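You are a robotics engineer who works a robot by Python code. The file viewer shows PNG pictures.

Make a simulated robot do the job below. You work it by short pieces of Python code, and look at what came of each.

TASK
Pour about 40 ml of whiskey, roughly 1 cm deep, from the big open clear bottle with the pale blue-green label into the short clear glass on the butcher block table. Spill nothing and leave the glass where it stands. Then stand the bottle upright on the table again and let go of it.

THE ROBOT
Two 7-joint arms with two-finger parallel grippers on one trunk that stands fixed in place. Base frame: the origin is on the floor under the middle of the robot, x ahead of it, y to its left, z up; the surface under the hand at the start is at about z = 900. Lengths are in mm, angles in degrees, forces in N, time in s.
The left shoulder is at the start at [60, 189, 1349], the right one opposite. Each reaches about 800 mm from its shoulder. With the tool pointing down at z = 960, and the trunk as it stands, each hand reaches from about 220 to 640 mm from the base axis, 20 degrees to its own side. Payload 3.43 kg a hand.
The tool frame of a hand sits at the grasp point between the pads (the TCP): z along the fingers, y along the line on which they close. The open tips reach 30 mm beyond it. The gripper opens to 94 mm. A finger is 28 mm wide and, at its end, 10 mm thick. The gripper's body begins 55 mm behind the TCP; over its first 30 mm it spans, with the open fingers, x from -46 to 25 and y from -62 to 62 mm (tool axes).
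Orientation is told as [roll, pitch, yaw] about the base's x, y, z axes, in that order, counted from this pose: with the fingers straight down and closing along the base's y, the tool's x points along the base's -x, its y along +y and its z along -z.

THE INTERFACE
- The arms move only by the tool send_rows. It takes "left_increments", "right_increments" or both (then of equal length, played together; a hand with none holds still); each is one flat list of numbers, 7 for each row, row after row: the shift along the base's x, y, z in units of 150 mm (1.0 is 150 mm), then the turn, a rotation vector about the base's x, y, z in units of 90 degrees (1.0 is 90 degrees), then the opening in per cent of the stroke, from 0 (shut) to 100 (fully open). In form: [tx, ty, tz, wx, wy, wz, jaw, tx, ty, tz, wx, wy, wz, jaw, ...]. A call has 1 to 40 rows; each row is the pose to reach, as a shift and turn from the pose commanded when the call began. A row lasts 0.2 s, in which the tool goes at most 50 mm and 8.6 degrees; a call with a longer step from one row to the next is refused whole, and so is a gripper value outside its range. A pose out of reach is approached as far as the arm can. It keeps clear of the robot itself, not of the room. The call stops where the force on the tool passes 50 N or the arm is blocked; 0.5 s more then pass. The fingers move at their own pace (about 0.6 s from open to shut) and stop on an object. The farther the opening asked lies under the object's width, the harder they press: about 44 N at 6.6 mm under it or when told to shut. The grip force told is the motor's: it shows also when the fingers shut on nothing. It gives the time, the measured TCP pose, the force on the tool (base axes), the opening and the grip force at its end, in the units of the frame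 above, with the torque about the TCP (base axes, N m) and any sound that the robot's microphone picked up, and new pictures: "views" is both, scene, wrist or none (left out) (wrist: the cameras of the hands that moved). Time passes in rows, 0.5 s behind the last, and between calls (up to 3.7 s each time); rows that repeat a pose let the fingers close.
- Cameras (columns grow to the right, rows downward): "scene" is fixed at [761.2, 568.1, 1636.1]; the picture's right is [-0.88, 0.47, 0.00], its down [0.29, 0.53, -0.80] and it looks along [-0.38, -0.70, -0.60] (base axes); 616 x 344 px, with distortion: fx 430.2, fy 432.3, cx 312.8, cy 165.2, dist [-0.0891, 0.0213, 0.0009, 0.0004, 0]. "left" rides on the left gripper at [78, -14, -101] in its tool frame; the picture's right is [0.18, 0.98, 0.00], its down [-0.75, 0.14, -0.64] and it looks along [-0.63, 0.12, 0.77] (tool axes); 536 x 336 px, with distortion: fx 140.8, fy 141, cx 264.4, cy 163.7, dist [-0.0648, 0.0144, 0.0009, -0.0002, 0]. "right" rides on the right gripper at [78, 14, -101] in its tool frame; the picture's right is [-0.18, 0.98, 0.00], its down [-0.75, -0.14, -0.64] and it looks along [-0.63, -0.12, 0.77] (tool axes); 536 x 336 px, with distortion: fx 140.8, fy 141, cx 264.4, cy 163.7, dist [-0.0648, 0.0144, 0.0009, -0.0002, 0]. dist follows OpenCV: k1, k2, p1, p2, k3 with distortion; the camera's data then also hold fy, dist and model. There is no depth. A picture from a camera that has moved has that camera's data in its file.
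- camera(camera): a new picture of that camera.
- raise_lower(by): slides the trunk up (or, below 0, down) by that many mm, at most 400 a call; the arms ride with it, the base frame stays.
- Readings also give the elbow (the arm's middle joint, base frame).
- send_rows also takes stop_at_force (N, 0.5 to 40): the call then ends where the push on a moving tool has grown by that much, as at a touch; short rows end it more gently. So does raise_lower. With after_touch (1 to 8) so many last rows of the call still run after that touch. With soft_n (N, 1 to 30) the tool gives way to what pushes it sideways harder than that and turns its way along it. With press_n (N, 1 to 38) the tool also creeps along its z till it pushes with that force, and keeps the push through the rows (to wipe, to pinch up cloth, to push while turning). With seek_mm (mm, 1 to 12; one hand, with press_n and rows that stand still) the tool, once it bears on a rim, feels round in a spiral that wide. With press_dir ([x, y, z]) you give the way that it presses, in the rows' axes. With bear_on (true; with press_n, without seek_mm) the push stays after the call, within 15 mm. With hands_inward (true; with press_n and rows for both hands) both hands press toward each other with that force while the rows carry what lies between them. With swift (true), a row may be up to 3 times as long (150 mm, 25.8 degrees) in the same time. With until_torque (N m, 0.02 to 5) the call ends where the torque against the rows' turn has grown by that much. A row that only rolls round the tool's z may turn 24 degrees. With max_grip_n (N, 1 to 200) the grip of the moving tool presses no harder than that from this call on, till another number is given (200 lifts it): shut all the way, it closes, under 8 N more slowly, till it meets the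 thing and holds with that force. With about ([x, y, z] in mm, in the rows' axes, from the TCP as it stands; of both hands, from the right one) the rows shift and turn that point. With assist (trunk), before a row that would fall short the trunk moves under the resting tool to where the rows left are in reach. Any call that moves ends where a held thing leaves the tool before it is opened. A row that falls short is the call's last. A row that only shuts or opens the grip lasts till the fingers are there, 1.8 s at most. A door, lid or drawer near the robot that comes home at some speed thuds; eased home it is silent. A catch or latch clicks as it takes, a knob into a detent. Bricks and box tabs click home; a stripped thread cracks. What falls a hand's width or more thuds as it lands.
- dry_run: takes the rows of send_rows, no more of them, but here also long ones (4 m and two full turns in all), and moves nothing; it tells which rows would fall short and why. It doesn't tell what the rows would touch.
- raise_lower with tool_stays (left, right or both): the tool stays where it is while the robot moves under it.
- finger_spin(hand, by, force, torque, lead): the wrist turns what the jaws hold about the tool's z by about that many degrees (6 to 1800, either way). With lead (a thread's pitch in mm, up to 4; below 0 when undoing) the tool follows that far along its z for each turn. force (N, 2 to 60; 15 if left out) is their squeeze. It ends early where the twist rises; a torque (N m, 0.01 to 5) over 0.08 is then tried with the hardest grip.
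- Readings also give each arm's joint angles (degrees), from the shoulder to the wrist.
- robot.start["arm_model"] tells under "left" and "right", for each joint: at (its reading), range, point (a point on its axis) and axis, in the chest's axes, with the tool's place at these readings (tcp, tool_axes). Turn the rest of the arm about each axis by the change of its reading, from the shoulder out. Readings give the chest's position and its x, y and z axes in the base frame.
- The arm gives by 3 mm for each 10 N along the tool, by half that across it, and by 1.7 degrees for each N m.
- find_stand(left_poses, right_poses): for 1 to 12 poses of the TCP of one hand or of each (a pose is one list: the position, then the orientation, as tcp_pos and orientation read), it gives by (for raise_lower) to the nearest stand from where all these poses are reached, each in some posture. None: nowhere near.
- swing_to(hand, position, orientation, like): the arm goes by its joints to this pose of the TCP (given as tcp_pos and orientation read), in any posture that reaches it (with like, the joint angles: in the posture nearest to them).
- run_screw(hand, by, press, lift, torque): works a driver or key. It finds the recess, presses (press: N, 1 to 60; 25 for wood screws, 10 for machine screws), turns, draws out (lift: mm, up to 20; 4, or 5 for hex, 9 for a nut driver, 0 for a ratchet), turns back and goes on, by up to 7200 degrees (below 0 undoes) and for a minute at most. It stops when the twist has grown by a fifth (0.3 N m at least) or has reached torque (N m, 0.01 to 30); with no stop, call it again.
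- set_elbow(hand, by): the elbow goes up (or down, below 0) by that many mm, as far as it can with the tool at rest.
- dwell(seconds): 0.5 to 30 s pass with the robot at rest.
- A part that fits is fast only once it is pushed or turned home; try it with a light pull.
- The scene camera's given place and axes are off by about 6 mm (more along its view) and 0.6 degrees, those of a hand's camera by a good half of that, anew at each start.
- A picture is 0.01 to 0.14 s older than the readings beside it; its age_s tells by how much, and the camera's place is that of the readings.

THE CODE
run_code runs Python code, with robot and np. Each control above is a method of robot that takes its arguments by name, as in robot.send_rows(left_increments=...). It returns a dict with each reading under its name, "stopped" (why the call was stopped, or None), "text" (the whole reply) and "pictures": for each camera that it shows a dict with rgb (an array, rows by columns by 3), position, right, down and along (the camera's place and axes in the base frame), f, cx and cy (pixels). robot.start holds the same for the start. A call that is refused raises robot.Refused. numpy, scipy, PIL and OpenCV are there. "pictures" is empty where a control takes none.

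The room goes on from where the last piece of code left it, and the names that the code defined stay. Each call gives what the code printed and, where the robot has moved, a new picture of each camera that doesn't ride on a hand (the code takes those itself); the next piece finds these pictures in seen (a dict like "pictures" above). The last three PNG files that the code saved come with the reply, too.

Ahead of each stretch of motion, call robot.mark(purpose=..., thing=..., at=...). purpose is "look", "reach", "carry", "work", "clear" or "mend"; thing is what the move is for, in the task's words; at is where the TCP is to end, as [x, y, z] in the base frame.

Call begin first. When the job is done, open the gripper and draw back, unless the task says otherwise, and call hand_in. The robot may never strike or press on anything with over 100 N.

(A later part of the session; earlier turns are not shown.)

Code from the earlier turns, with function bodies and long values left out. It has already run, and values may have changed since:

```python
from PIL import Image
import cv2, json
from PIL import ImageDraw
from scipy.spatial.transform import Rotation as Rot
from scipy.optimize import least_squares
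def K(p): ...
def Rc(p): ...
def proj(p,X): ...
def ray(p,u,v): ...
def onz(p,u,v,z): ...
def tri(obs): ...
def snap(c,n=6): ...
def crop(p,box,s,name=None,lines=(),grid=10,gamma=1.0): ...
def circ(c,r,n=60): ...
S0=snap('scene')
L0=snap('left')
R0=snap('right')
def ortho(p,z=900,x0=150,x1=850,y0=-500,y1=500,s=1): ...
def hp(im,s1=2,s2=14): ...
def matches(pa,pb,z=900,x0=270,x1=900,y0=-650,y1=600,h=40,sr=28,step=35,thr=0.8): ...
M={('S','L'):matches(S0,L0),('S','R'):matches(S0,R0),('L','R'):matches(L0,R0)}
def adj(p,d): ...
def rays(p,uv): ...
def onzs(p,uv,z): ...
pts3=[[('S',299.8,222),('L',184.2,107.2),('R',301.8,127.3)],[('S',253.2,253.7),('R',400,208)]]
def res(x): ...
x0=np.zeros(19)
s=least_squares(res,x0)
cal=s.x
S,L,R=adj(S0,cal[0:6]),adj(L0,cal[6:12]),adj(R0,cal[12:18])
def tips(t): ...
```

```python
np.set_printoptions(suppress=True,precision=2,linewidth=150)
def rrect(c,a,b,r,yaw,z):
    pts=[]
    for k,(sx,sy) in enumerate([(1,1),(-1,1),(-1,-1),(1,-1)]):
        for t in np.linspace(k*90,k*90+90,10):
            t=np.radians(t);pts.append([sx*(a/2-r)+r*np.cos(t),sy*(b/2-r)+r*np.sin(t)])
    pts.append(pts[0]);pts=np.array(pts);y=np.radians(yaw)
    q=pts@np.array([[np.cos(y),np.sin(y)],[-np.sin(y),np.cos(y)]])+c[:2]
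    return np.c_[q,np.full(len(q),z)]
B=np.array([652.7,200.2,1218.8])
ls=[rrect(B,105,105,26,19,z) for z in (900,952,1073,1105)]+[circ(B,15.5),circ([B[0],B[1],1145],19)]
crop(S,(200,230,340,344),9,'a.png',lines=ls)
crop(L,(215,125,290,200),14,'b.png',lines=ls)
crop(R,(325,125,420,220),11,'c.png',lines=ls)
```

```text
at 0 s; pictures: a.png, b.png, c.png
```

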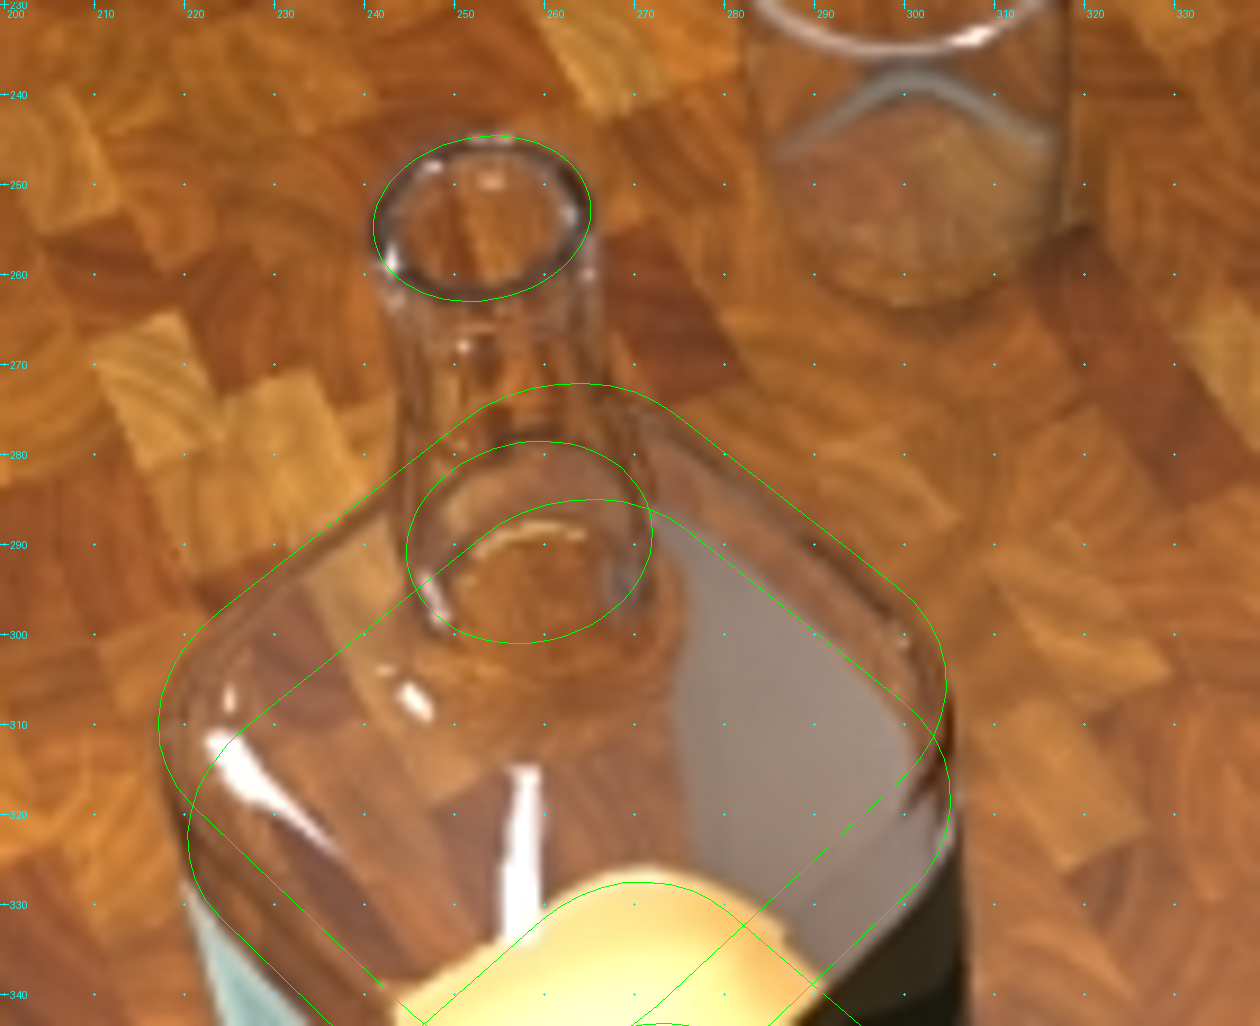

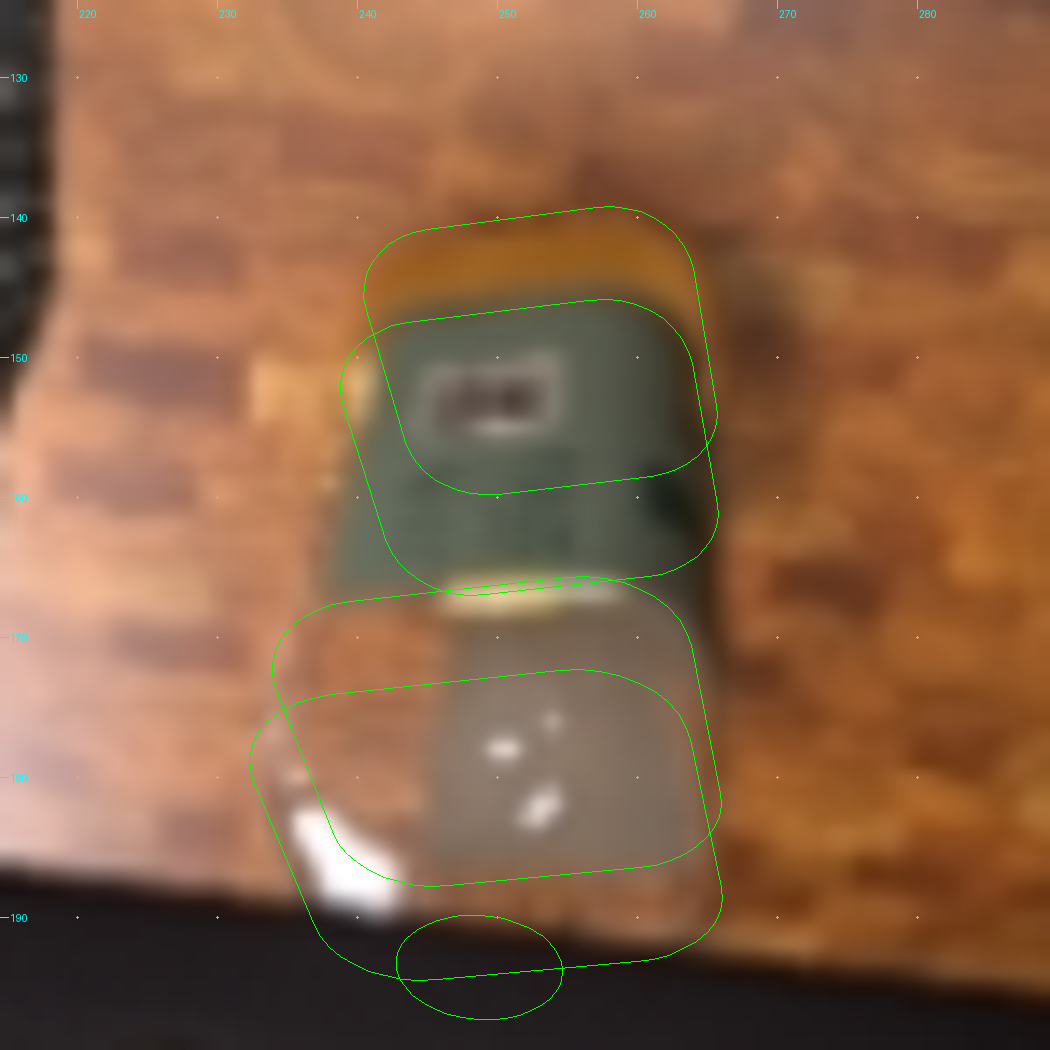

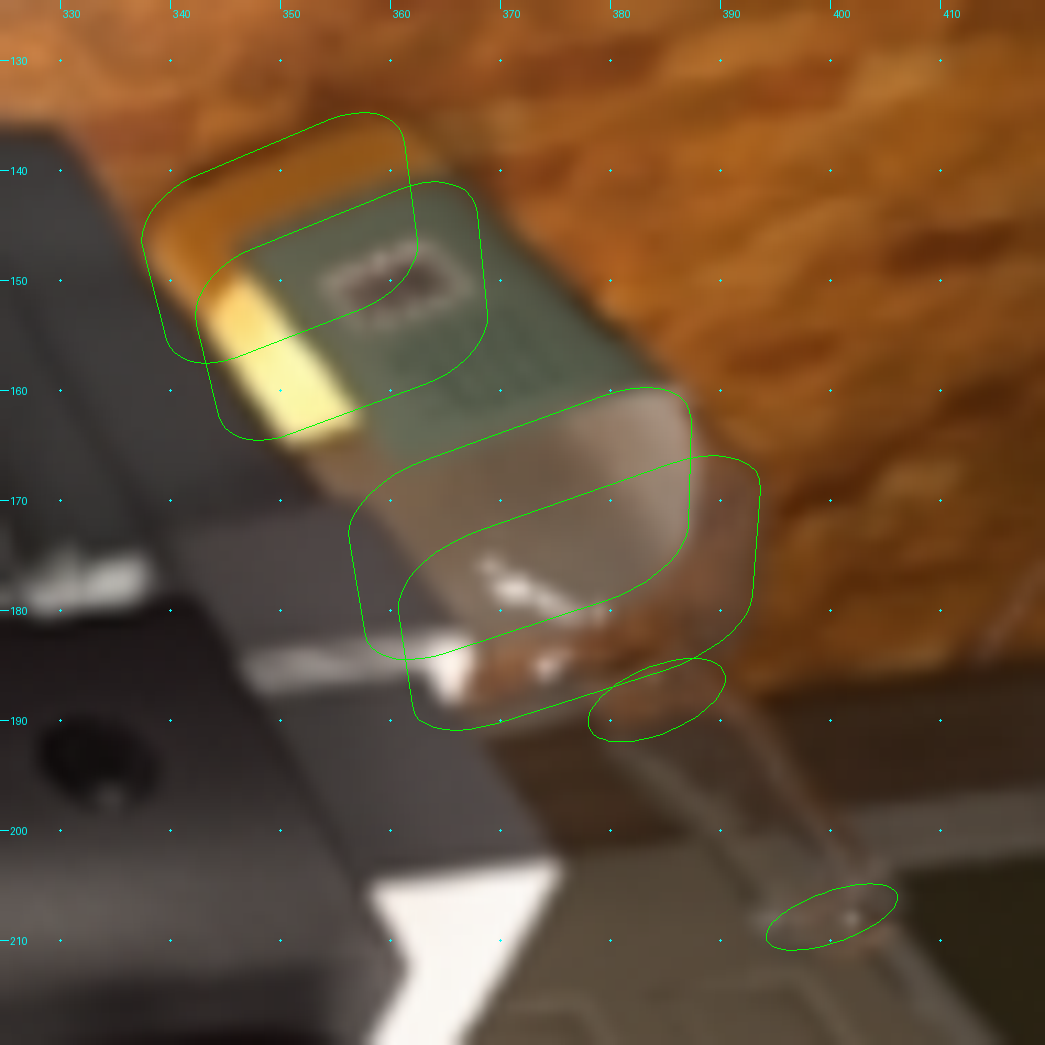

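```python
RT0=np.diag([-1.,1,-1])
def rpy2R(o): return Rot.from_euler('xyz',o,degrees=True).as_matrix()@RT0
def R2rpy(R): return Rot.from_matrix(R@RT0).as_euler('xyz',degrees=True)
cmd={h:(np.array(robot.start[h+'_tcp_pos'],float),rpy2R(robot.start[h+'_orientation'])) for h in('left','right')}
def rowsfor(h,poses,jaw):
    p0,R0_=cmd[h];out=[]
    jaw=np.broadcast_to(jaw,len(poses))
    for (p,R_),j in zip(poses,jaw):
        out+=list((p-p0)/150)+list(Rot.from_matrix(R_@R0_.T).as_rotvec(degrees=True)/90)+[float(j)]
    return [float(v) for v in out]
def axes(psi,th):
    ps=np.radians(psi);n=np.array([np.cos(ps),np.sin(ps),0]);p=np.array([np.sin(ps),-np.cos(ps),0]);Z=np.array([0,0,1.])
    t=np.radians(th);a=Z*np.cos(t)+p*np.sin(t);q=p*np.cos(t)-Z*np.sin(t)
    return n,a,q
def neckR(psi,th):
    n,a,q=axes(psi,th); return np.c_[-a,np.cross(n,-a),n]
def supp(T,psi,th,D=210,off=68,back=10):
    n,a,q=axes(psi,th); return T-D*a+off*q+back*n, np.c_[-a,np.cross(-n,-a),-n]
G=np.array([471.0,-37.0,987.9])
for psi in (60,70,80):
    n,a,p=axes(psi,0)
    Tg=np.array([B[0],B[1],1172.]);n0=axes(19,0)[0]
    Rp=[(Tg-110*n0+[0,0,10],neckR(19,0)),(Tg,neckR(19,0)),(Tg+[0,0,60],neckR(19,0))]
    T0=np.r_[(G-140*p)[:2],1260]
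    w=supp(T0,psi,0,back=170)
    Lp=[w,w,w]
    for th in (0,20,40,60,80,90,100,105):
        n,a,q=axes(psi,th);f=min(th/90,1)
        T=T0*(1-f)+f*(G-55*p+[0,0,50])
        Rp.append((T,neckR(psi,th)));Lp.append(supp(T,psi,th))
    r=robot.dry_run(left_increments=rowsfor('left',Lp,0),right_increments=rowsfor('right',Rp,0))
    print(psi,r['text'])
ls=[circ(G,40),circ([G[0],G[1],897],38),circ([G[0],G[1],912],35)]
crop(S,(270,195,335,275),13,'a.png',lines=ls)
crop(L,(160,80,220,130),16,'b.png',lines=ls)
crop(S,(400,0,616,344),4,'c.png',gamma=.6,lines=[np.array([[130,y,z] for y,z in[(-250,1240),(250,1240),(250,1150),(-250,1150)]]),np.array([[80,y,z] for y,z in[(-70,1150),(70,1150),(70,900),(-70,900),(-70,1150)]])],grid=20)
```

```text
60 left hand would fall short: row 1, 2, 3, 4, 5, 6, 7, 8, 9, 10, 11 (row 1: joint 6 at its end (1 is at the shoulder); short by 172.0 mm and 76.0 degrees; another posture of the arm reaches the last pose; with assist the robot looks for a place from which the rows are in reach)
right hand would fall short: row 1, 2, 3, 4, 5, 6, 7, 8, 9, 10, 11 (row 1: the arm would meet the other arm; short by 45.0 mm and 10.0 degrees; another posture of the arm reaches the last pose; with assist the robot looks for a place from which the rows are in reach)
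70 left hand would fall short: row 1, 2, 3, 4, 5, 6, 7, 8, 9, 10, 11 (row 1: joint 6 at its end (1 is at the shoulder); short by 150.0 mm and 66.0 degrees; another posture of the arm reaches the last pose; with assist the robot looks for a place from which the rows are in reach)
right hand would fall short: row 1, 2, 3, 4, 5, 6, 7, 8, 9, 10, 11 (row 1: the arm would meet the other arm; short by 44.0 mm and 10.0 degrees; another posture of the arm reaches the last pose; with assist the robot looks for a place from which the rows are in reach)
80 left hand would fall short: row 1, 2, 3, 4, 5, 6, 7, 8, 9, 10, 11 (row 1: joint 6 at its end (1 is at the shoulder); short by 134.0 mm and 57.0 degrees; another posture of the arm reaches the last pose; with assist the robot looks for a place from which the rows are in reach)
right hand would fall short: row 1, 2, 3, 4, 5, 6, 7, 8, 9, 10, 11 (row 1: the arm would meet the other arm; short by 35.0 mm and 8.0 degrees; another posture of the arm reaches the last pose; with assist the robot looks for a place from which the rows are in reach)
at 0 s; pictures: scene, a.png, b.png, c.png
```

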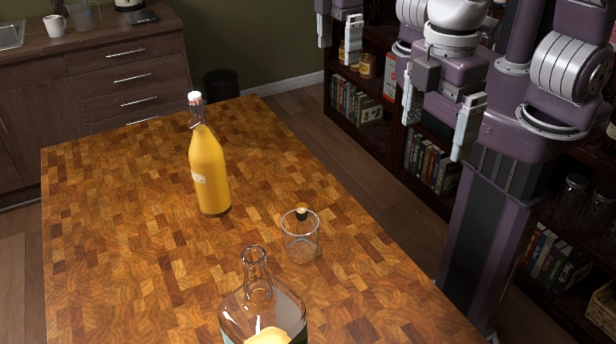

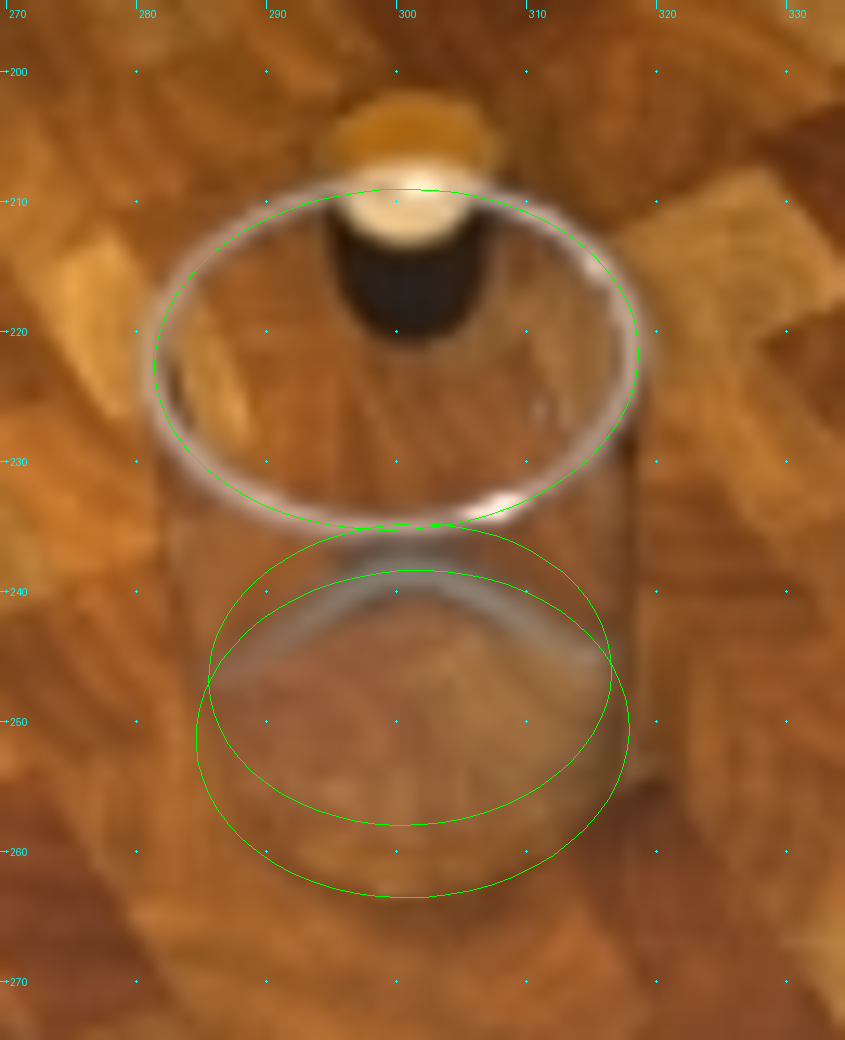

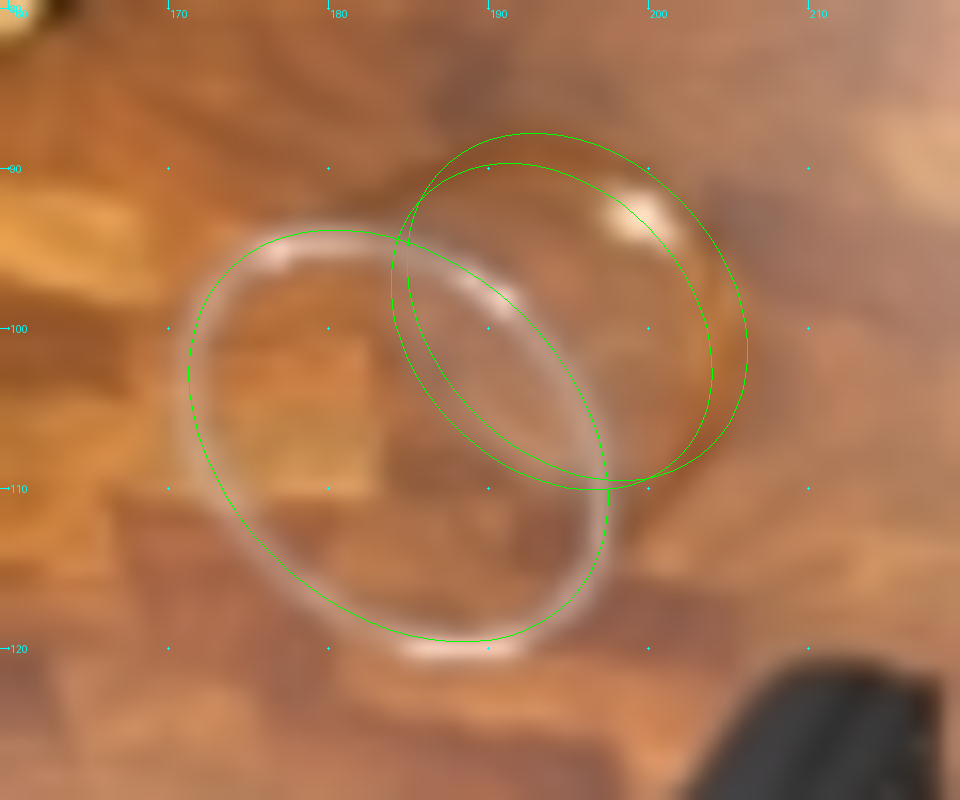

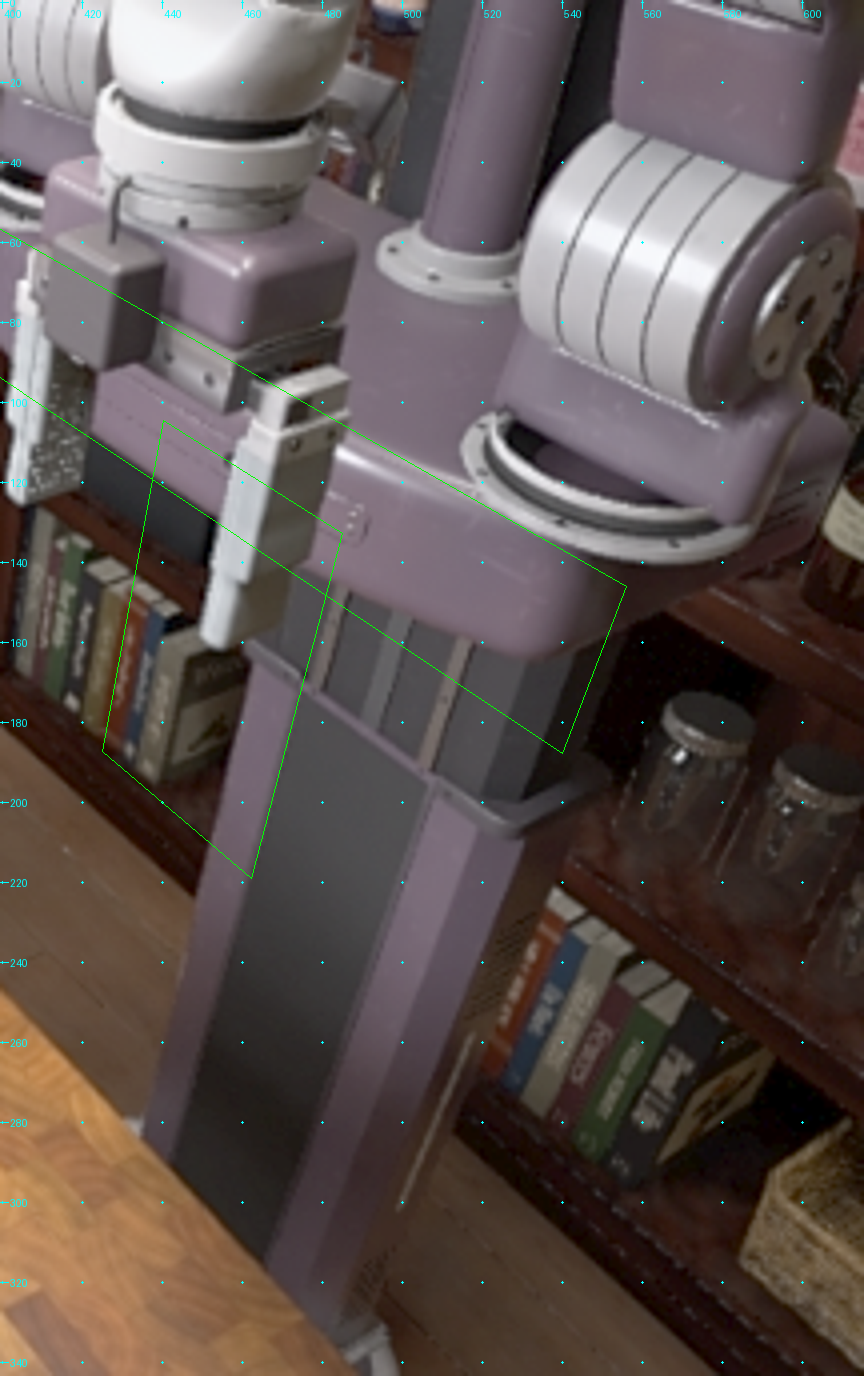

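```python
AM=robot.start['arm_model']; chest=np.array(robot.start['chest position'])
def fk(h,q,ch=None):
    ch=chest if ch is None else ch
    m=AM[h];R_=np.eye(3);t=np.zeros(3);pts=[]
    for i in range(7):
        P_=np.array(m['point'][i]);ax=np.array(m['axis'][i]);ax=ax/np.linalg.norm(ax)
        pts.append(R_@P_+t+ch)
        Ri=Rot.from_rotvec(ax*np.radians(q[i]-m['at'][i])).as_matrix()
        t=t+R_@(P_-Ri@P_);R_=R_@Ri
    return R_@np.array(m['tcp'])+t+ch, Rot.from_matrix(R_@np.array(m['tool_axes']).T).as_matrix(), np.array(pts)
def ik(h,pose,q0,ch=None):
    lo,hi=np.array(AM[h]['range']).T
    def f(q):
        p,R_,_=fk(h,q,ch); return np.r_[p-pose[0],5*Rot.from_matrix(R_@pose[1].T).as_rotvec(degrees=True),0.01*(q-q0)]
    s=least_squares(f,np.clip(q0,lo+.1,hi-.1),bounds=(lo,hi)); return s.x,np.linalg.norm(s.fun[:6])
qL0=np.array(robot.start['left_joint angles']);qR0=np.array(robot.start['right_joint angles'])
for psi in (55,70,80):
    n,a,p=axes(psi,0)
    Rp=[(Tg-110*n0+[0,0,10],neckR(19,0)),(Tg,neckR(19,0)),(Tg+[0,0,60],neckR(19,0))]
    T0=np.r_[(G-130*p)[:2],1260]
    w=supp(T0,psi,0,back=170);Lp=[w,w,w]
    for th in (0,30,60,90,105):
        f=min(th/90,1);T=T0*(1-f)+f*(G-55*p+[0,0,50])
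        Rp.append((T,neckR(psi,th)));Lp.append(supp(T,psi,th))
    ql=np.array([20,60,30,70,90,-90,0.]);qr=np.array([-40,50,20,60,0,-40,0.])
    print(psi)
    for a_,b_ in zip(Lp,Rp):
        ql,el=ik('left',a_,ql);qr,er=ik('right',b_,qr);print(ql.round(),round(el),'|',qr.round(),round(er))
```

```text
55
[  14.   99.  -12.   50.  164. -115.   -2.] 370 | [-44.  51.  36.  73.  27. -71.  -9.] 0
[  14.   99.  -12.   50.  164. -115.   -2.] 370 | [-39.  74.  18.  48.  26. -52. -16.] 0
[  14.   99.  -12.   50.  164. -115.   -2.] 370 | [-39.  63.  19.  55.  26. -50. -17.] 0
[   9.  101.  -12.   58.  164. -115.   -4.] 421 | [-17.  21.  45. 126. -38. -99.  -7.] 0
[  27.   96.   37.   21.  164. -115.   23.] 368 | [ -12.   39.   45.  114.  -44. -103.   18.] 0
[  49.   98.   60.    2.  164. -115.   54.] 302 | [  -7.   57.   41.  101.  -49. -103.   46.] 0
[  65.   75.   93.    2.  164. -101.   87.] 266 | [  -4.   75.   34.   88.  -53. -100.   77.] 0
[  58.   66.   95.    2.  164. -111.  100.] 256 | [  -4.   75.   32.   89.  -53. -100.   92.] 0
70
[  25.  100.  -12.   57.  164. -115.   -4.] 404 | [-44.  51.  36.  73.  27. -71.  -9.] 0
[  25.  100.  -12.   57.  164. -115.   -4.] 404 | [-39.  74.  18.  48.  26. -52. -16.] 0
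[  25.  100.  -12.   57.  164. -115.   -4.] 404 | [-39.  63.  19.  55.  26. -50. -17.] 0
[  18.  102.  -12.   63.  164. -115.   -6.] 481 | [ -1.  25.  39. 125. -69. -93.  -8.] 0
[129. 107.  95.  29. 135. -49.  63.] 255 | [  1.  44.  36. 113. -72. -94.  17.] 0
[129. 101.  95.  25. 135. -59.  87.] 221 | [  3.  61.  31. 101. -73. -94.  47.] 0
[129.  90.  95.  37. 132. -59. 120.] 204 | [  4.  79.  24.  87. -75. -93.  80.] 0
[129.  75.  95.  60. 128. -54. 142.] 200 | [  4.  79.  23.  88. -75. -93.  95.] 0
80
[  35.  102.  -12.   62.  164. -115.   -6.] 428 | [-44.  51.  36.  73.  27. -71.  -9.] 0
[  35.  102.  -12.   62.  164. -115.   -6.] 428 | [-39.  74.  18.  48.  26. -52. -16.] 0
[  35.  102.  -12.   62.  164. -115.   -6.] 428 | [-39.  63.  19.  55.  26. -50. -17.] 0
[129. 108.  95.  49. 131. -27.  46.] 259 | [  6.  28.  34. 121. -86. -90.  -3.] 0
[129. 108.  95.  28. 142. -46.  59.] 210 | [  7.  46.  32. 110. -87. -90.  22.] 0
[129. 103.  95.  24. 141. -55.  85.] 167 | [  7.  64.  26.  98. -87. -90.  52.] 0
[129.  92.  95.  36. 137. -55. 118.] 146 | [  7.  81.  19.  83. -87. -90.  86.] 0
[129.  78.  95.  59. 132. -50. 141.] 140 | [  7.  82.  18.  84. -87. -90. 101.] 0
at 0 s; pictures: none, as the robot has not moved
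```

```python
for psi in (55,65,75):
    n,a,p=axes(psi,0)
    T0=np.r_[(G-130*p)[:2],1260]
    w=supp(T0,psi,0,back=170);Lp=[w]
    for th in (0,30,60,90,105):
        f=min(th/90,1);T=T0*(1-f)+f*(G-55*p+[0,0,50])
        Lp.append(supp(T,psi,th))
    ql=np.array([20,60,30,70,-90,-90,0.])
    print(psi)
    for a_ in Lp:
        ql,el=ik('left',a_,ql);print(a_[0].round(),ql.round(),round(el),fk('left',ql)[2][[3,5]].round().tolist())
```

```text
55
[ 518.  138. 1050.] [  12.  110.  -12.   34. -124. -115.   38.] 63 [[355.0, 253.0, 1239.0], [575.0, 301.0, 1086.0]]
[ 426.    7. 1050.] [  -2.  103.   -5.   49. -119. -107.   28.] 0 [[367.0, 180.0, 1258.0], [544.0, 175.0, 1050.0]]
[353.  58. 970.] [   5.  109.   -1.   53. -129. -102.   45.] 0 [[349.0, 215.0, 1214.0], [471.0, 226.0, 970.0]]
[290. 102. 948.] [  13.  108.    3.   62. -138.  -96.   65.] 0 [[340.0, 254.0, 1212.0], [408.0, 270.0, 948.0]]
[260. 123. 970.] [  18.  101.    6.   73. -143.  -90.   90.] 0 [[343.0, 280.0, 1240.0], [377.0, 291.0, 970.0]]
[ 251.  129. 1027.] [  19.   89.    8.   87. -144.  -87.  103.] 0 [[354.0, 292.0, 1299.0], [369.0, 297.0, 1026.0]]
65
[ 487.  143. 1050.] [  16.  112.  -12.   34. -120. -115.   38.] 19 [[346.0, 268.0, 1226.0], [555.0, 326.0, 1061.0]]
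[ 419.   -2. 1050.] [  -1.   95.   -0.   64. -113.  -99.   20.] 0 [[374.0, 185.0, 1288.0], [506.0, 184.0, 1050.0]]
[338.  36. 970.] [   5.  103.    3.   66. -120.  -94.   37.] 0 [[355.0, 215.0, 1234.0], [425.0, 222.0, 970.0]]
[269.  68. 948.] [  12.  104.    7.   73. -127.  -87.   56.] 0 [[342.0, 251.0, 1220.0], [355.0, 254.0, 948.0]]
[235.  84. 970.] [  17.   99.   10.   84. -132.  -82.   81.] 0 [[343.0, 277.0, 1242.0], [322.0, 270.0, 970.0]]
[ 226.   88. 1027.] [  19.   88.   12.   97. -133.  -79.   93.] 0 [[353.0, 288.0, 1296.0], [312.0, 274.0, 1026.0]]
75
[ 455.  143. 1050.] [  19.   94.   12.   42. -120. -107.   27.] 0 [[345.0, 286.0, 1262.0], [508.0, 341.0, 1050.0]]
[ 414.  -11. 1050.] [  -0.   80.   24.   60. -104.  -94.   15.] 0 [[361.0, 187.0, 1301.0], [467.0, 187.0, 1050.0]]
[328.  12. 970.] [   4.   91.   27.   61. -109.  -90.   31.] 0 [[342.0, 207.0, 1240.0], [381.0, 210.0, 970.0]]
[253.  32. 948.] [   9.   94.   30.   68. -114.  -85.   49.] 0 [[327.0, 233.0, 1220.0], [307.0, 230.0, 948.0]]
[218.  41. 970.] [  13.   90.   31.   78. -117.  -81.   72.] 0 [[328.0, 253.0, 1236.0], [271.0, 239.0, 970.0]]
[ 208.   44. 1027.] [  15.   79.   33.   92. -118.  -78.   83.] 0 [[340.0, 263.0, 1287.0], [261.0, 242.0, 1026.0]]
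at 0 s; pictures: none, as the robot has not moved
```

```python
def sm(x): x=np.clip(x,0,1); return x*x*(3-2*x)
def trap(x,a=.2):
    x=np.clip(x,0,1);v=1/(1-a)
    return np.where(x<a,v*x*x/(2*a),np.where(x>1-a,1-v*(1-x)**2/(2*a),v*(x-a/2)))
def YP(phi,e): return rpy2R([0,-e,phi])
SH={'left':np.array([60,189.]),'right':np.array([60,-189.])}
def steps(h,poses):
    ps=[cmd[h]]+list(poses)
    return max(np.linalg.norm(a[0]-b[0]) for a,b in zip(ps,ps[1:])), max(np.degrees(Rot.from_matrix(a[1]@b[1].T).magnitude()) for a,b in zip(ps,ps[1:]))
N=30
Lp=[];Rp=[]
wl0=cmd['left'][0]+[0,0,205];wr0=cmd['right'][0]+[0,0,205]
wl1=np.array([385,450,1095.]);Tpre=Tg-85*n0+[0,0,3];wr1=Tpre-205*n0
for i in range(1,N+1):
    t=i/N
    w=wl0+(wl1-wl0)*np.array([sm(t),sm(t/.7),trap(t)]);w[0]-=45*np.sin(np.pi*t)**2
    pl=np.degrees(np.arctan2(*(w[:2]-SH['left'])[::-1]))
    e=90*trap(t/.5);b=trap((t-.33)/.67,.15)
    R_=YP(pl*sm(t/.12)*(1-b)+b*(-92),e);Lp.append((w+205*R_[:,2],R_))
    w=wr0+(wr1-wr0)*np.array([sm(t),sm((t-.1)/.9),sm((t-.1)/.9)])
    pl=np.degrees(np.arctan2(*(w[:2]-SH['right'])[::-1]))
    e=90*trap(t/.8);b=sm((t-.55)/.45)
    R_=YP(pl*sm(t/.25)*(1-b)+b*19,e);Rp.append((w+205*R_[:,2],R_))
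print(steps('left',Lp),steps('right',Rp))
ql,qr=qL0,qR0
for a_,b_ in zip(Lp,Rp):
    ql,el=ik('left',a_,ql);qr,er=ik('right',b_,qr);print(a_[0].round(),ql.round(),round(el),'|',b_[0].round(),qr.round(),round(er))
print(robot.dry_run(left_increments=rowsfor('left',Lp,np.linspace(100,0,N)),right_increments=rowsfor('right',Rp,100))['text'])
# whole plan
psi=70;n,a,p=axes(psi,0)
T0=np.r_[(G-130*p)[:2],1285]
L2=Lp[1::2]+[Lp[-1]]*3;R2=Rp[1::2]+[(Tg,neckR(19,0)),(Tg+[0,0,60],neckR(19,0)),(np.array([500,100,1285.]),neckR(42,0))]
L2+=[supp(T0,psi,0,back=130)];R2+=[(T0,neckR(psi,0))]
for th,d,z in [(0,130,1285),(20,120,1265),(40,105,1230),(60,85,1175),(80,65,1100),(90,58,1060),(97,55,1038),(105,55,1042)]:
    T=np.r_[(G-d*p)[:2],z];R2.append((T,neckR(psi,th)));L2.append(supp(T,psi,th))
print(len(L2),robot.dry_run(left_increments=rowsfor('left',L2,0),right_increments=rowsfor('right',R2,35))['text'])
```

```text
(np.float64(33.462991789849504), np.float64(8.232983018853375)) (np.float64(24.980831959621273), np.float64(5.328425497960589))
[ 368.  199. 1327.] [  2.   7.  -4. 122.   0.  53.  -2.] 0 | [ 323. -140. 1325.] [-11.   0.  -2. 129.  -0.  52.  10.] 0
[ 380.  204. 1323.] [  3.   7.  -3. 123.   0.  48.  -1.] 0 | [ 329. -140. 1325.] [-11.   0.  -2. 129.  -0.  51.   9.] 0
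[ 400.  214. 1319.] [  4.   7.  -2. 124.   0.  40.  -0.] 0 | [ 338. -139. 1326.] [-11.   0.  -2. 129.  -1.  48.   7.] 0
[ 423.  228. 1315.] [  6.   7.  -1. 125.   0.  30.  -0.] 0 | [ 351. -136. 1326.] [-11.   1.  -2. 129.  -1.  45.   5.] 0
[ 444.  247. 1312.] [  9.   8.   0. 126.   0.  20.  -0.] 0 | [ 368. -130. 1324.] [-11.   1.  -1. 129.  -1.  39.   4.] 0
[ 462.  269. 1308.] [ 11.   9.   2. 127.   0.   9.  -0.] 0 | [ 385. -120. 1322.] [-12.   2.  -1. 129.  -1.  33.   2.] 0
[ 478.  296. 1306.] [ 14.  10.   4. 127.  -1.  -3.   1.] 0 | [ 402. -108. 1318.] [-13.   3.   0. 129.  -0.  27.   0.] 0
[ 490.  326. 1307.] [ 18.  12.   6. 127.  -0. -14.   0.] 0 | [ 419.  -95. 1314.] [-15.   4.   2. 128.   0.  20.  -0.] 0
[ 498.  358. 1310.] [ 21.  14.   9. 127.  -0. -25.   0.] 0 | [ 434.  -79. 1310.] [-16.   6.   3. 128.   0.  12.  -0.] 0
[ 503.  391. 1315.] [ 24.  16.  11. 125.  -0. -36.   0.] 0 | [ 449.  -62. 1304.] [-18.   8.   4. 127.   0.   5.  -0.] 0
[ 507.  419. 1322.] [ 28.  18.  13. 124.  -2. -46.   1.] 0 | [ 463.  -43. 1299.] [-20.  10.   6. 127.  -1.  -3.   1.] 0
[ 512.  437. 1329.] [ 31.  21.  14. 122.  -6. -56.   2.] 0 | [ 476.  -22. 1293.] [-22.  13.   7. 126.  -0. -10.   0.] 0
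[ 519.  444. 1333.] [ 34.  25.  16. 119. -13. -65.   5.] 0 | [ 487.   -1. 1287.] [-24.  15.   9. 124.  -0. -18.   0.] 0
[ 525.  443. 1328.] [ 36.  28.  17. 116. -21. -71.   7.] 0 | [ 497.   22. 1282.] [-26.  18.  11. 122.  -0. -25.   0.] 0
[ 531.  438. 1314.] [ 38.  32.  17. 113. -29. -74.   8.] 0 | [ 506.   44. 1277.] [-28.  22.  12. 120.  -0. -33.   0.] 0
[ 535.  429. 1296.] [ 40.  36.  17. 110. -37. -76.  10.] 0 | [ 513.   66. 1272.] [-29.  25.  13. 117.  -0. -39.   0.] 0
[ 538.  417. 1278.] [ 41.  40.  17. 107. -45. -78.  11.] 0 | [ 519.   88. 1267.] [-31.  29.  14. 114.  -0. -46.   0.] 0
[ 539.  401. 1259.] [ 42.  44.  17. 104. -53. -80.  12.] 0 | [ 524.  108. 1264.] [-33.  32.  15. 111.   1. -52.  -0.] 0
[ 537.  382. 1241.] [ 42.  48.  17. 100. -61. -82.  13.] 0 | [ 529.  126. 1261.] [-34.  36.  16. 108.   2. -58.  -1.] 0
[ 531.  361. 1223.] [ 42.  51.  17.  97. -68. -84.  14.] 0 | [ 534.  140. 1257.] [-36.  40.  17. 104.   3. -63.  -1.] 0
[ 522.  337. 1205.] [ 42.  55.  17.  94. -76. -86.  14.] 0 | [ 539.  152. 1251.] [-37.  43.  17. 101.   5. -67.  -2.] 0
[ 510.  315. 1186.] [ 41.  58.  17.  91. -83. -88.  14.] 0 | [ 544.  160. 1243.] [-38.  47.  17.  98.   7. -70.  -2.] 0
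[ 496.  295. 1168.] [ 41.  62.  16.  88. -90. -90.  14.] 0 | [ 549.  166. 1232.] [-39.  50.  17.  94.  10. -71.  -3.] 0
[ 478.  278. 1150.] [ 40.  65.  16.  85. -97. -92.  13.] 0 | [ 554.  170. 1220.] [-40.  54.  16.  91.  13. -72.  -4.] 0
[ 459.  264. 1133.] [  40.   69.   15.   82. -105.  -93.   13.] 0 | [ 559.  173. 1207.] [-41.  57.  16.  88.  16. -71.  -5.] 0
[ 437.  254. 1119.] [  40.   72.   15.   79. -112.  -95.   13.] 0 | [ 563.  174. 1196.] [-42.  59.  15.  86.  19. -71.  -6.] 0
[ 414.  248. 1109.] [  39.   74.   15.   77. -119.  -97.   13.] 0 | [ 567.  174. 1187.] [-42.  61.  15.  84.  21. -71.  -7.] 0
[ 394.  245. 1101.] [  39.   76.   14.   75. -125.  -99.   12.] 0 | [ 570.  173. 1181.] [-42.  63.  14.  82.  23. -71.  -8.] 0
[ 382.  245. 1097.] [  39.   77.   14.   74. -129. -100.   12.] 0 | [ 572.  173. 1176.] [-43.  64.  14.  81.  25. -71.  -8.] 0
[ 378.  245. 1095.] [  39.   77.   14.   74. -130. -100.   12.] 0 | [ 572.  173. 1175.] [-43.  64.  14.  81.  25. -71.  -9.] 0
every row is in reach
27 every row is in reach
at 0 s; pictures: scene
```

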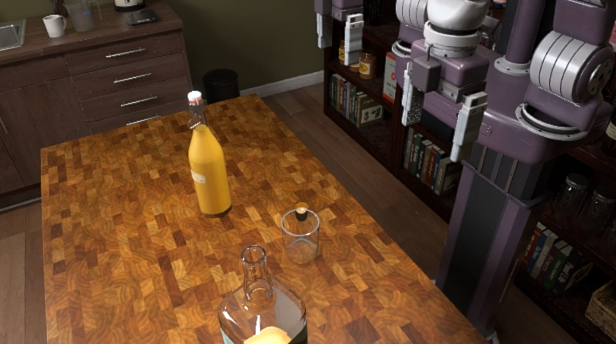

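```python
def go(Lp=None,Rp=None,jl=0,jr=0,**kw):
    global last
    a={}
    if Lp is not None: a['left_increments']=rowsfor('left',Lp,jl)
    if Rp is not None: a['right_increments']=rowsfor('right',Rp,jr)
    r=robot.send_rows(**a,**kw);last=r
    for h,Pp in(('left',Lp),('right',Rp)):
        if Pp is not None: cmd[h]=Pp[-1] if not r['stopped'] else meas(r,h)
    print(r['text']);return r
def meas(r,h): return np.array(r[h+'_tcp_pos'],float),rpy2R(r[h+'_orientation'])
robot.mark(purpose='reach',thing='big open clear bottle with the pale blue-green label',at=[float(v) for v in Tpre])
r=go(Lp,Rp,np.linspace(100,0,N),np.linspace(100,80,N))
def look():
    global S,L,R
    S,L,R=adj(snap('scene'),cal[0:6]),adj(snap('left'),cal[6:12]),adj(snap('right'),cal[12:18])
look();S1,L1,R1=S,L,R
ls=[rrect(B,105,105,26,19,z) for z in (900,952,1073,1105)]+[circ(B,15.5),circ([B[0],B[1],1145],19)]
crop(R,(0,0,536,336),3,'a.png',lines=ls,grid=20)
crop(L,(0,0,536,336),3,'b.png',grid=20)
crop(S,(200,180,420,344),6,'c.png')
```

```text
time_s: 7.5
left_tcp_pos: [376.8, 245.0, 1096.7]
left_orientation: [-175.1, -89.8, 83.0]
left_force: [-0.1, -0.7, -0.3]
left_torque: [-0.02, 0.0, 0.01]
left_finger_gap: 0.0
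left_grasp_force: 34.1
left_joint angles: [38.8, 69.0, 29.3, 64.4, -129.6, -101.3, 13.2]
left_elbow: [293.3, 376.0, 1346.0]
right_tcp_pos: [571.9, 172.2, 1176.7]
right_orientation: [-66.6, -89.7, 85.4]
right_force: [0.7, 0.7, -0.6]
right_torque: [0.02, -0.01, -0.01]
right_finger_gap: 75.7
right_grasp_force: 0.0
right_joint angles: [-42.8, 66.8, 6.3, 87.4, 25.2, -72.3, -8.4]
right_elbow: [286.4, 18.7, 1422.5]
left joints allow a turn about the tool's z of: [190.0, -160.0]
right joints allow a turn about the tool's z of: [180.0, -160.0]
trunk travel left (down, up): [-921.0, 69.0]
chest position: [3.1, 2.2, 1345.7]
chest axes: [[1.0, 0.0, -0.0018], [0.0, 1.0, -0.0018], [0.0018, 0.0018, 1.0]]
at 7 s; pictures: scene, a.png, b.png, c.png
```

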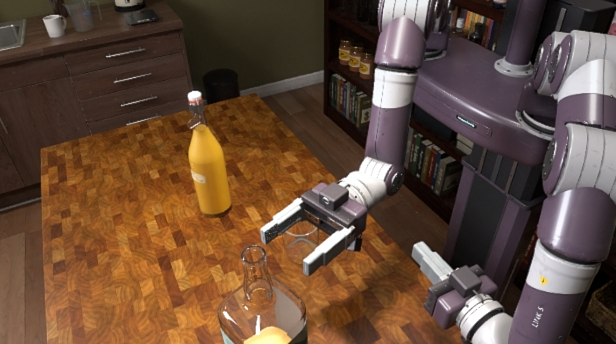

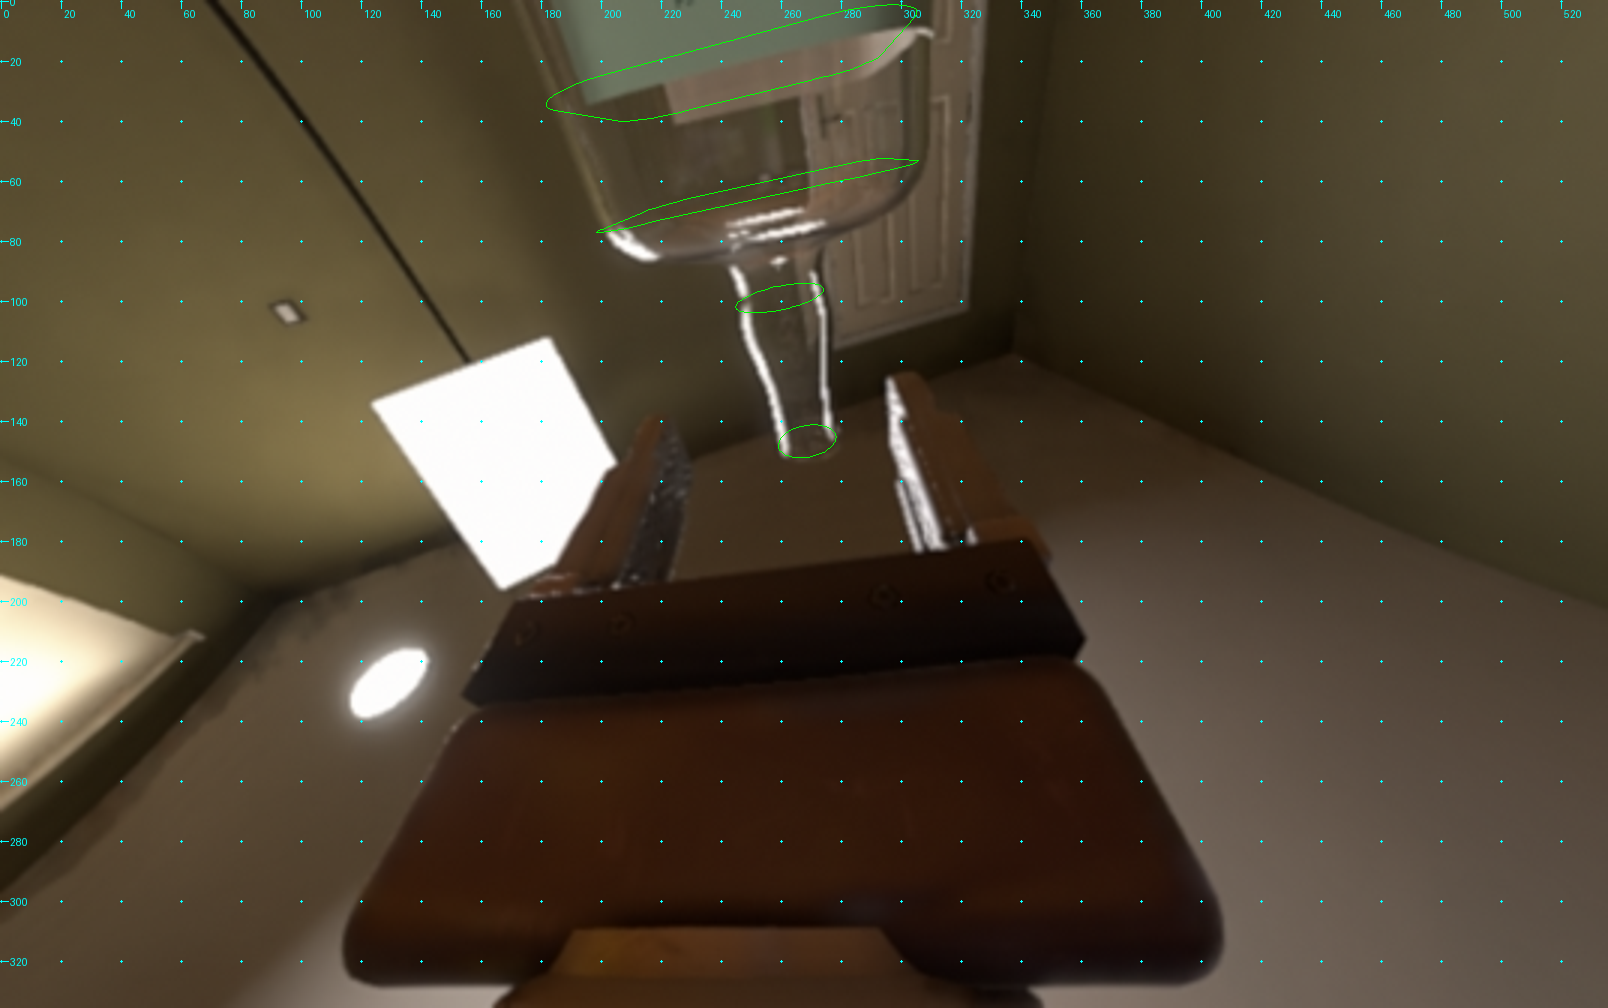

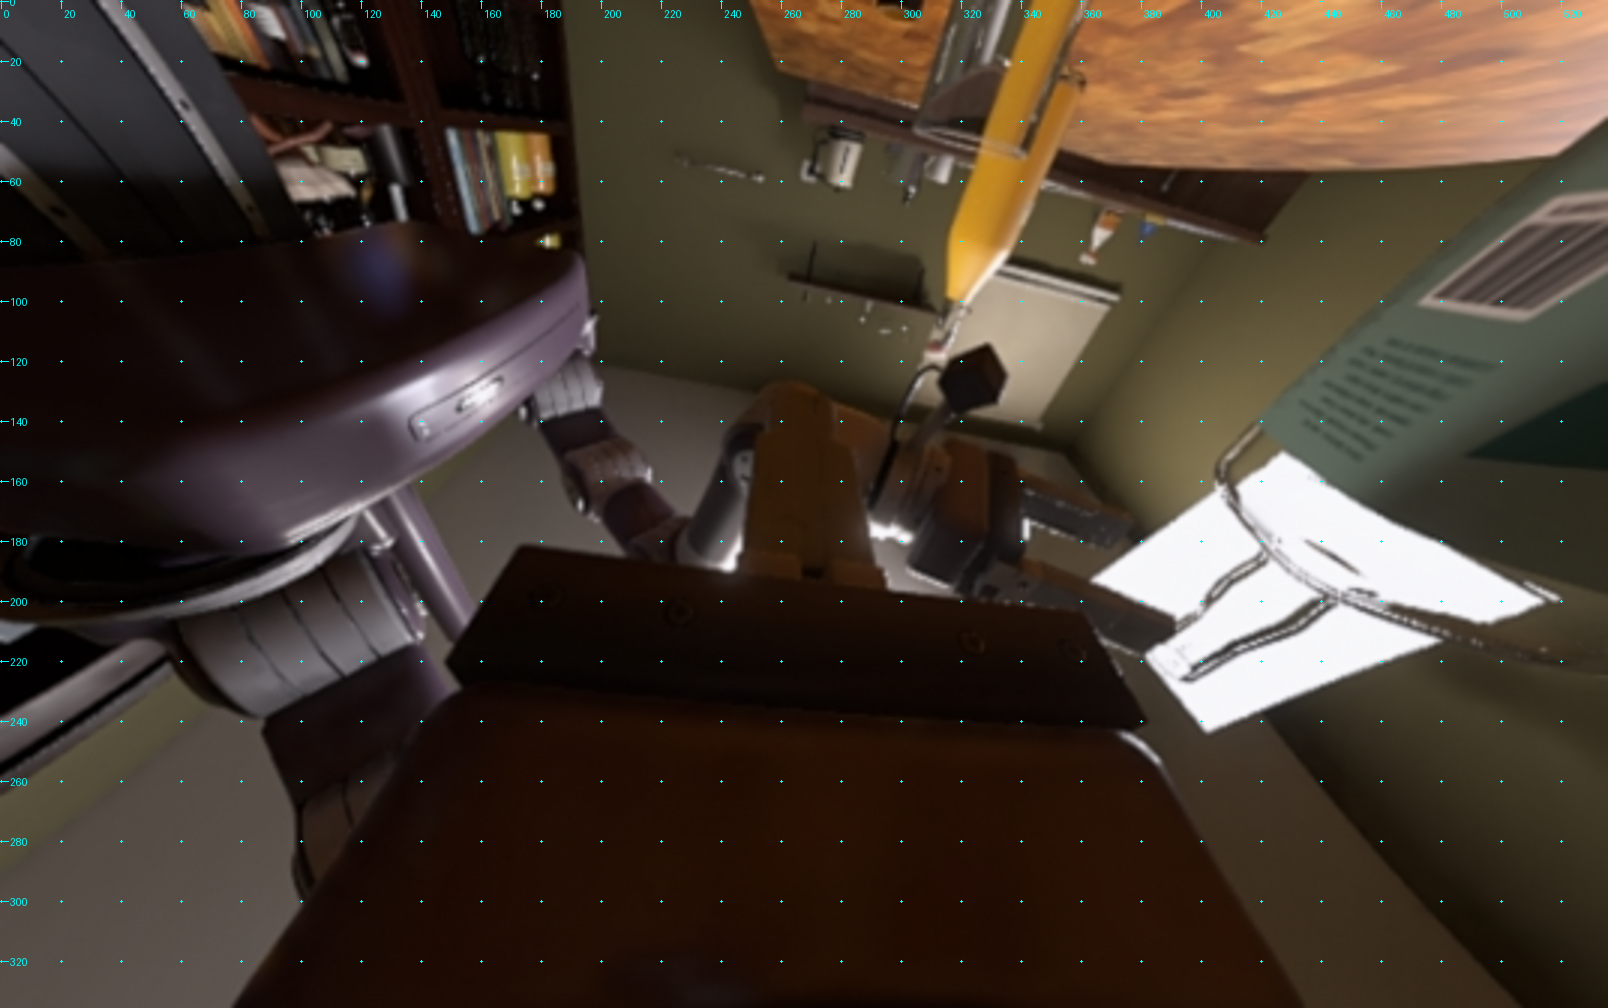

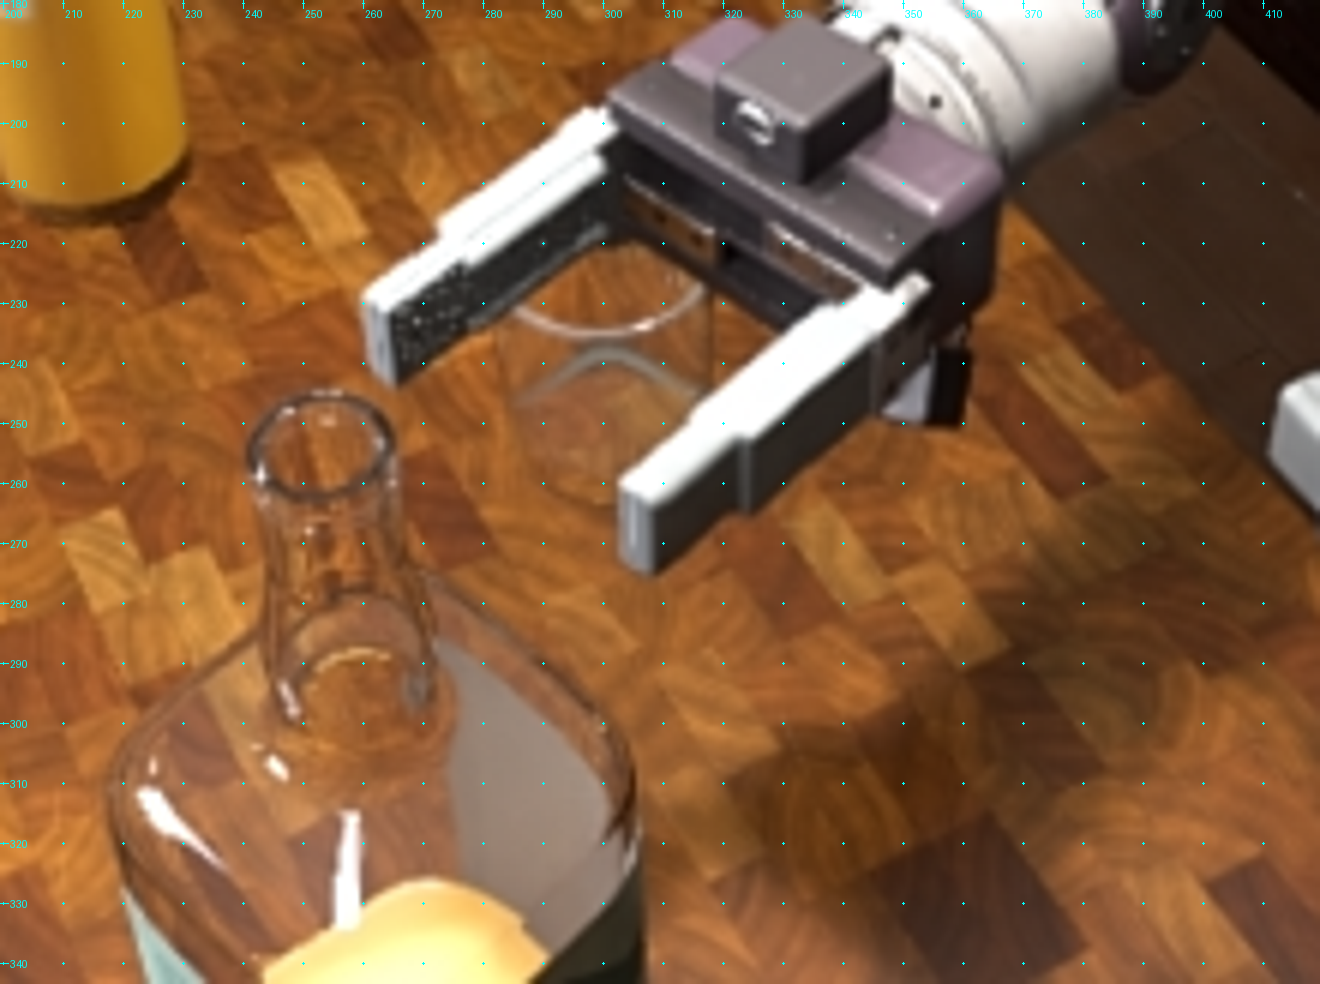

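```python
def plane(p,o,ex,ey,xr,yr,s=4,name=None,grid=10,gamma=1):
    xs=np.arange(xr[0],xr[1],1/s);ys=np.arange(yr[1],yr[0],-1/s)
    X,Y=np.meshgrid(xs,ys);Pp=np.array(o)+X.ravel()[:,None]*ex+Y.ravel()[:,None]*ey
    uv=proj(p,Pp).astype(np.float32)
    a=cv2.remap(p['rgb'],uv[:,0].reshape(X.shape),uv[:,1].reshape(X.shape),cv2.INTER_CUBIC)
    im=Image.fromarray((255*(a/255.)**gamma).astype(np.uint8));d=ImageDraw.Draw(im)
    for x in range(int(xr[0]),int(xr[1]),grid):
        d.text(((x-xr[0])*s,0),str(x),fill='cyan')
        for y in range(int(yr[0]),int(yr[1]),grid):
            u,v=(x-xr[0])*s,(yr[1]-y)*s;d.ellipse([u-1,v-1,u+1,v+1],fill='red' if x==0 else 'cyan')
    for y in range(int(yr[0]),int(yr[1]),grid): d.text((0,(yr[1]-y)*s-5),str(y),fill='cyan')
    if name: im.save(name)
    return im
Z=np.array([0,0,1.])
def side(p,c):
    d=np.r_[(c-p['position'])[:2],0];e=np.cross(d,Z);return e/np.linalg.norm(e)
for nme,p in zip('ab',(R,L)):
    plane(p,[B[0],B[1],0],side(p,B),Z,(-80,80),(1060,1240),6,nme+'.png',gamma=.7)
plane(L,np.array([B[0],B[1],0])-52.5*n0,np.cross(n0,Z),Z,(-80,80),(900,1120),5,'c.png',gamma=.7)
L0a,R0a=adj(L0,cal[6:12]),adj(R0,cal[12:18])
print(tri([(L0a,237.5,167),(R0a,361,167),(R,195,34.5),(L,419,140)]))
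```

```text
(array([ 610.94,  151.64, 1076.63]), [array([-0. ,  0.8]), array([0.8, 0.1]), array([-0.3, -2.1]), array([-1.1, -2.1])])
at 7 s; pictures: a.png, b.png, c.png
```

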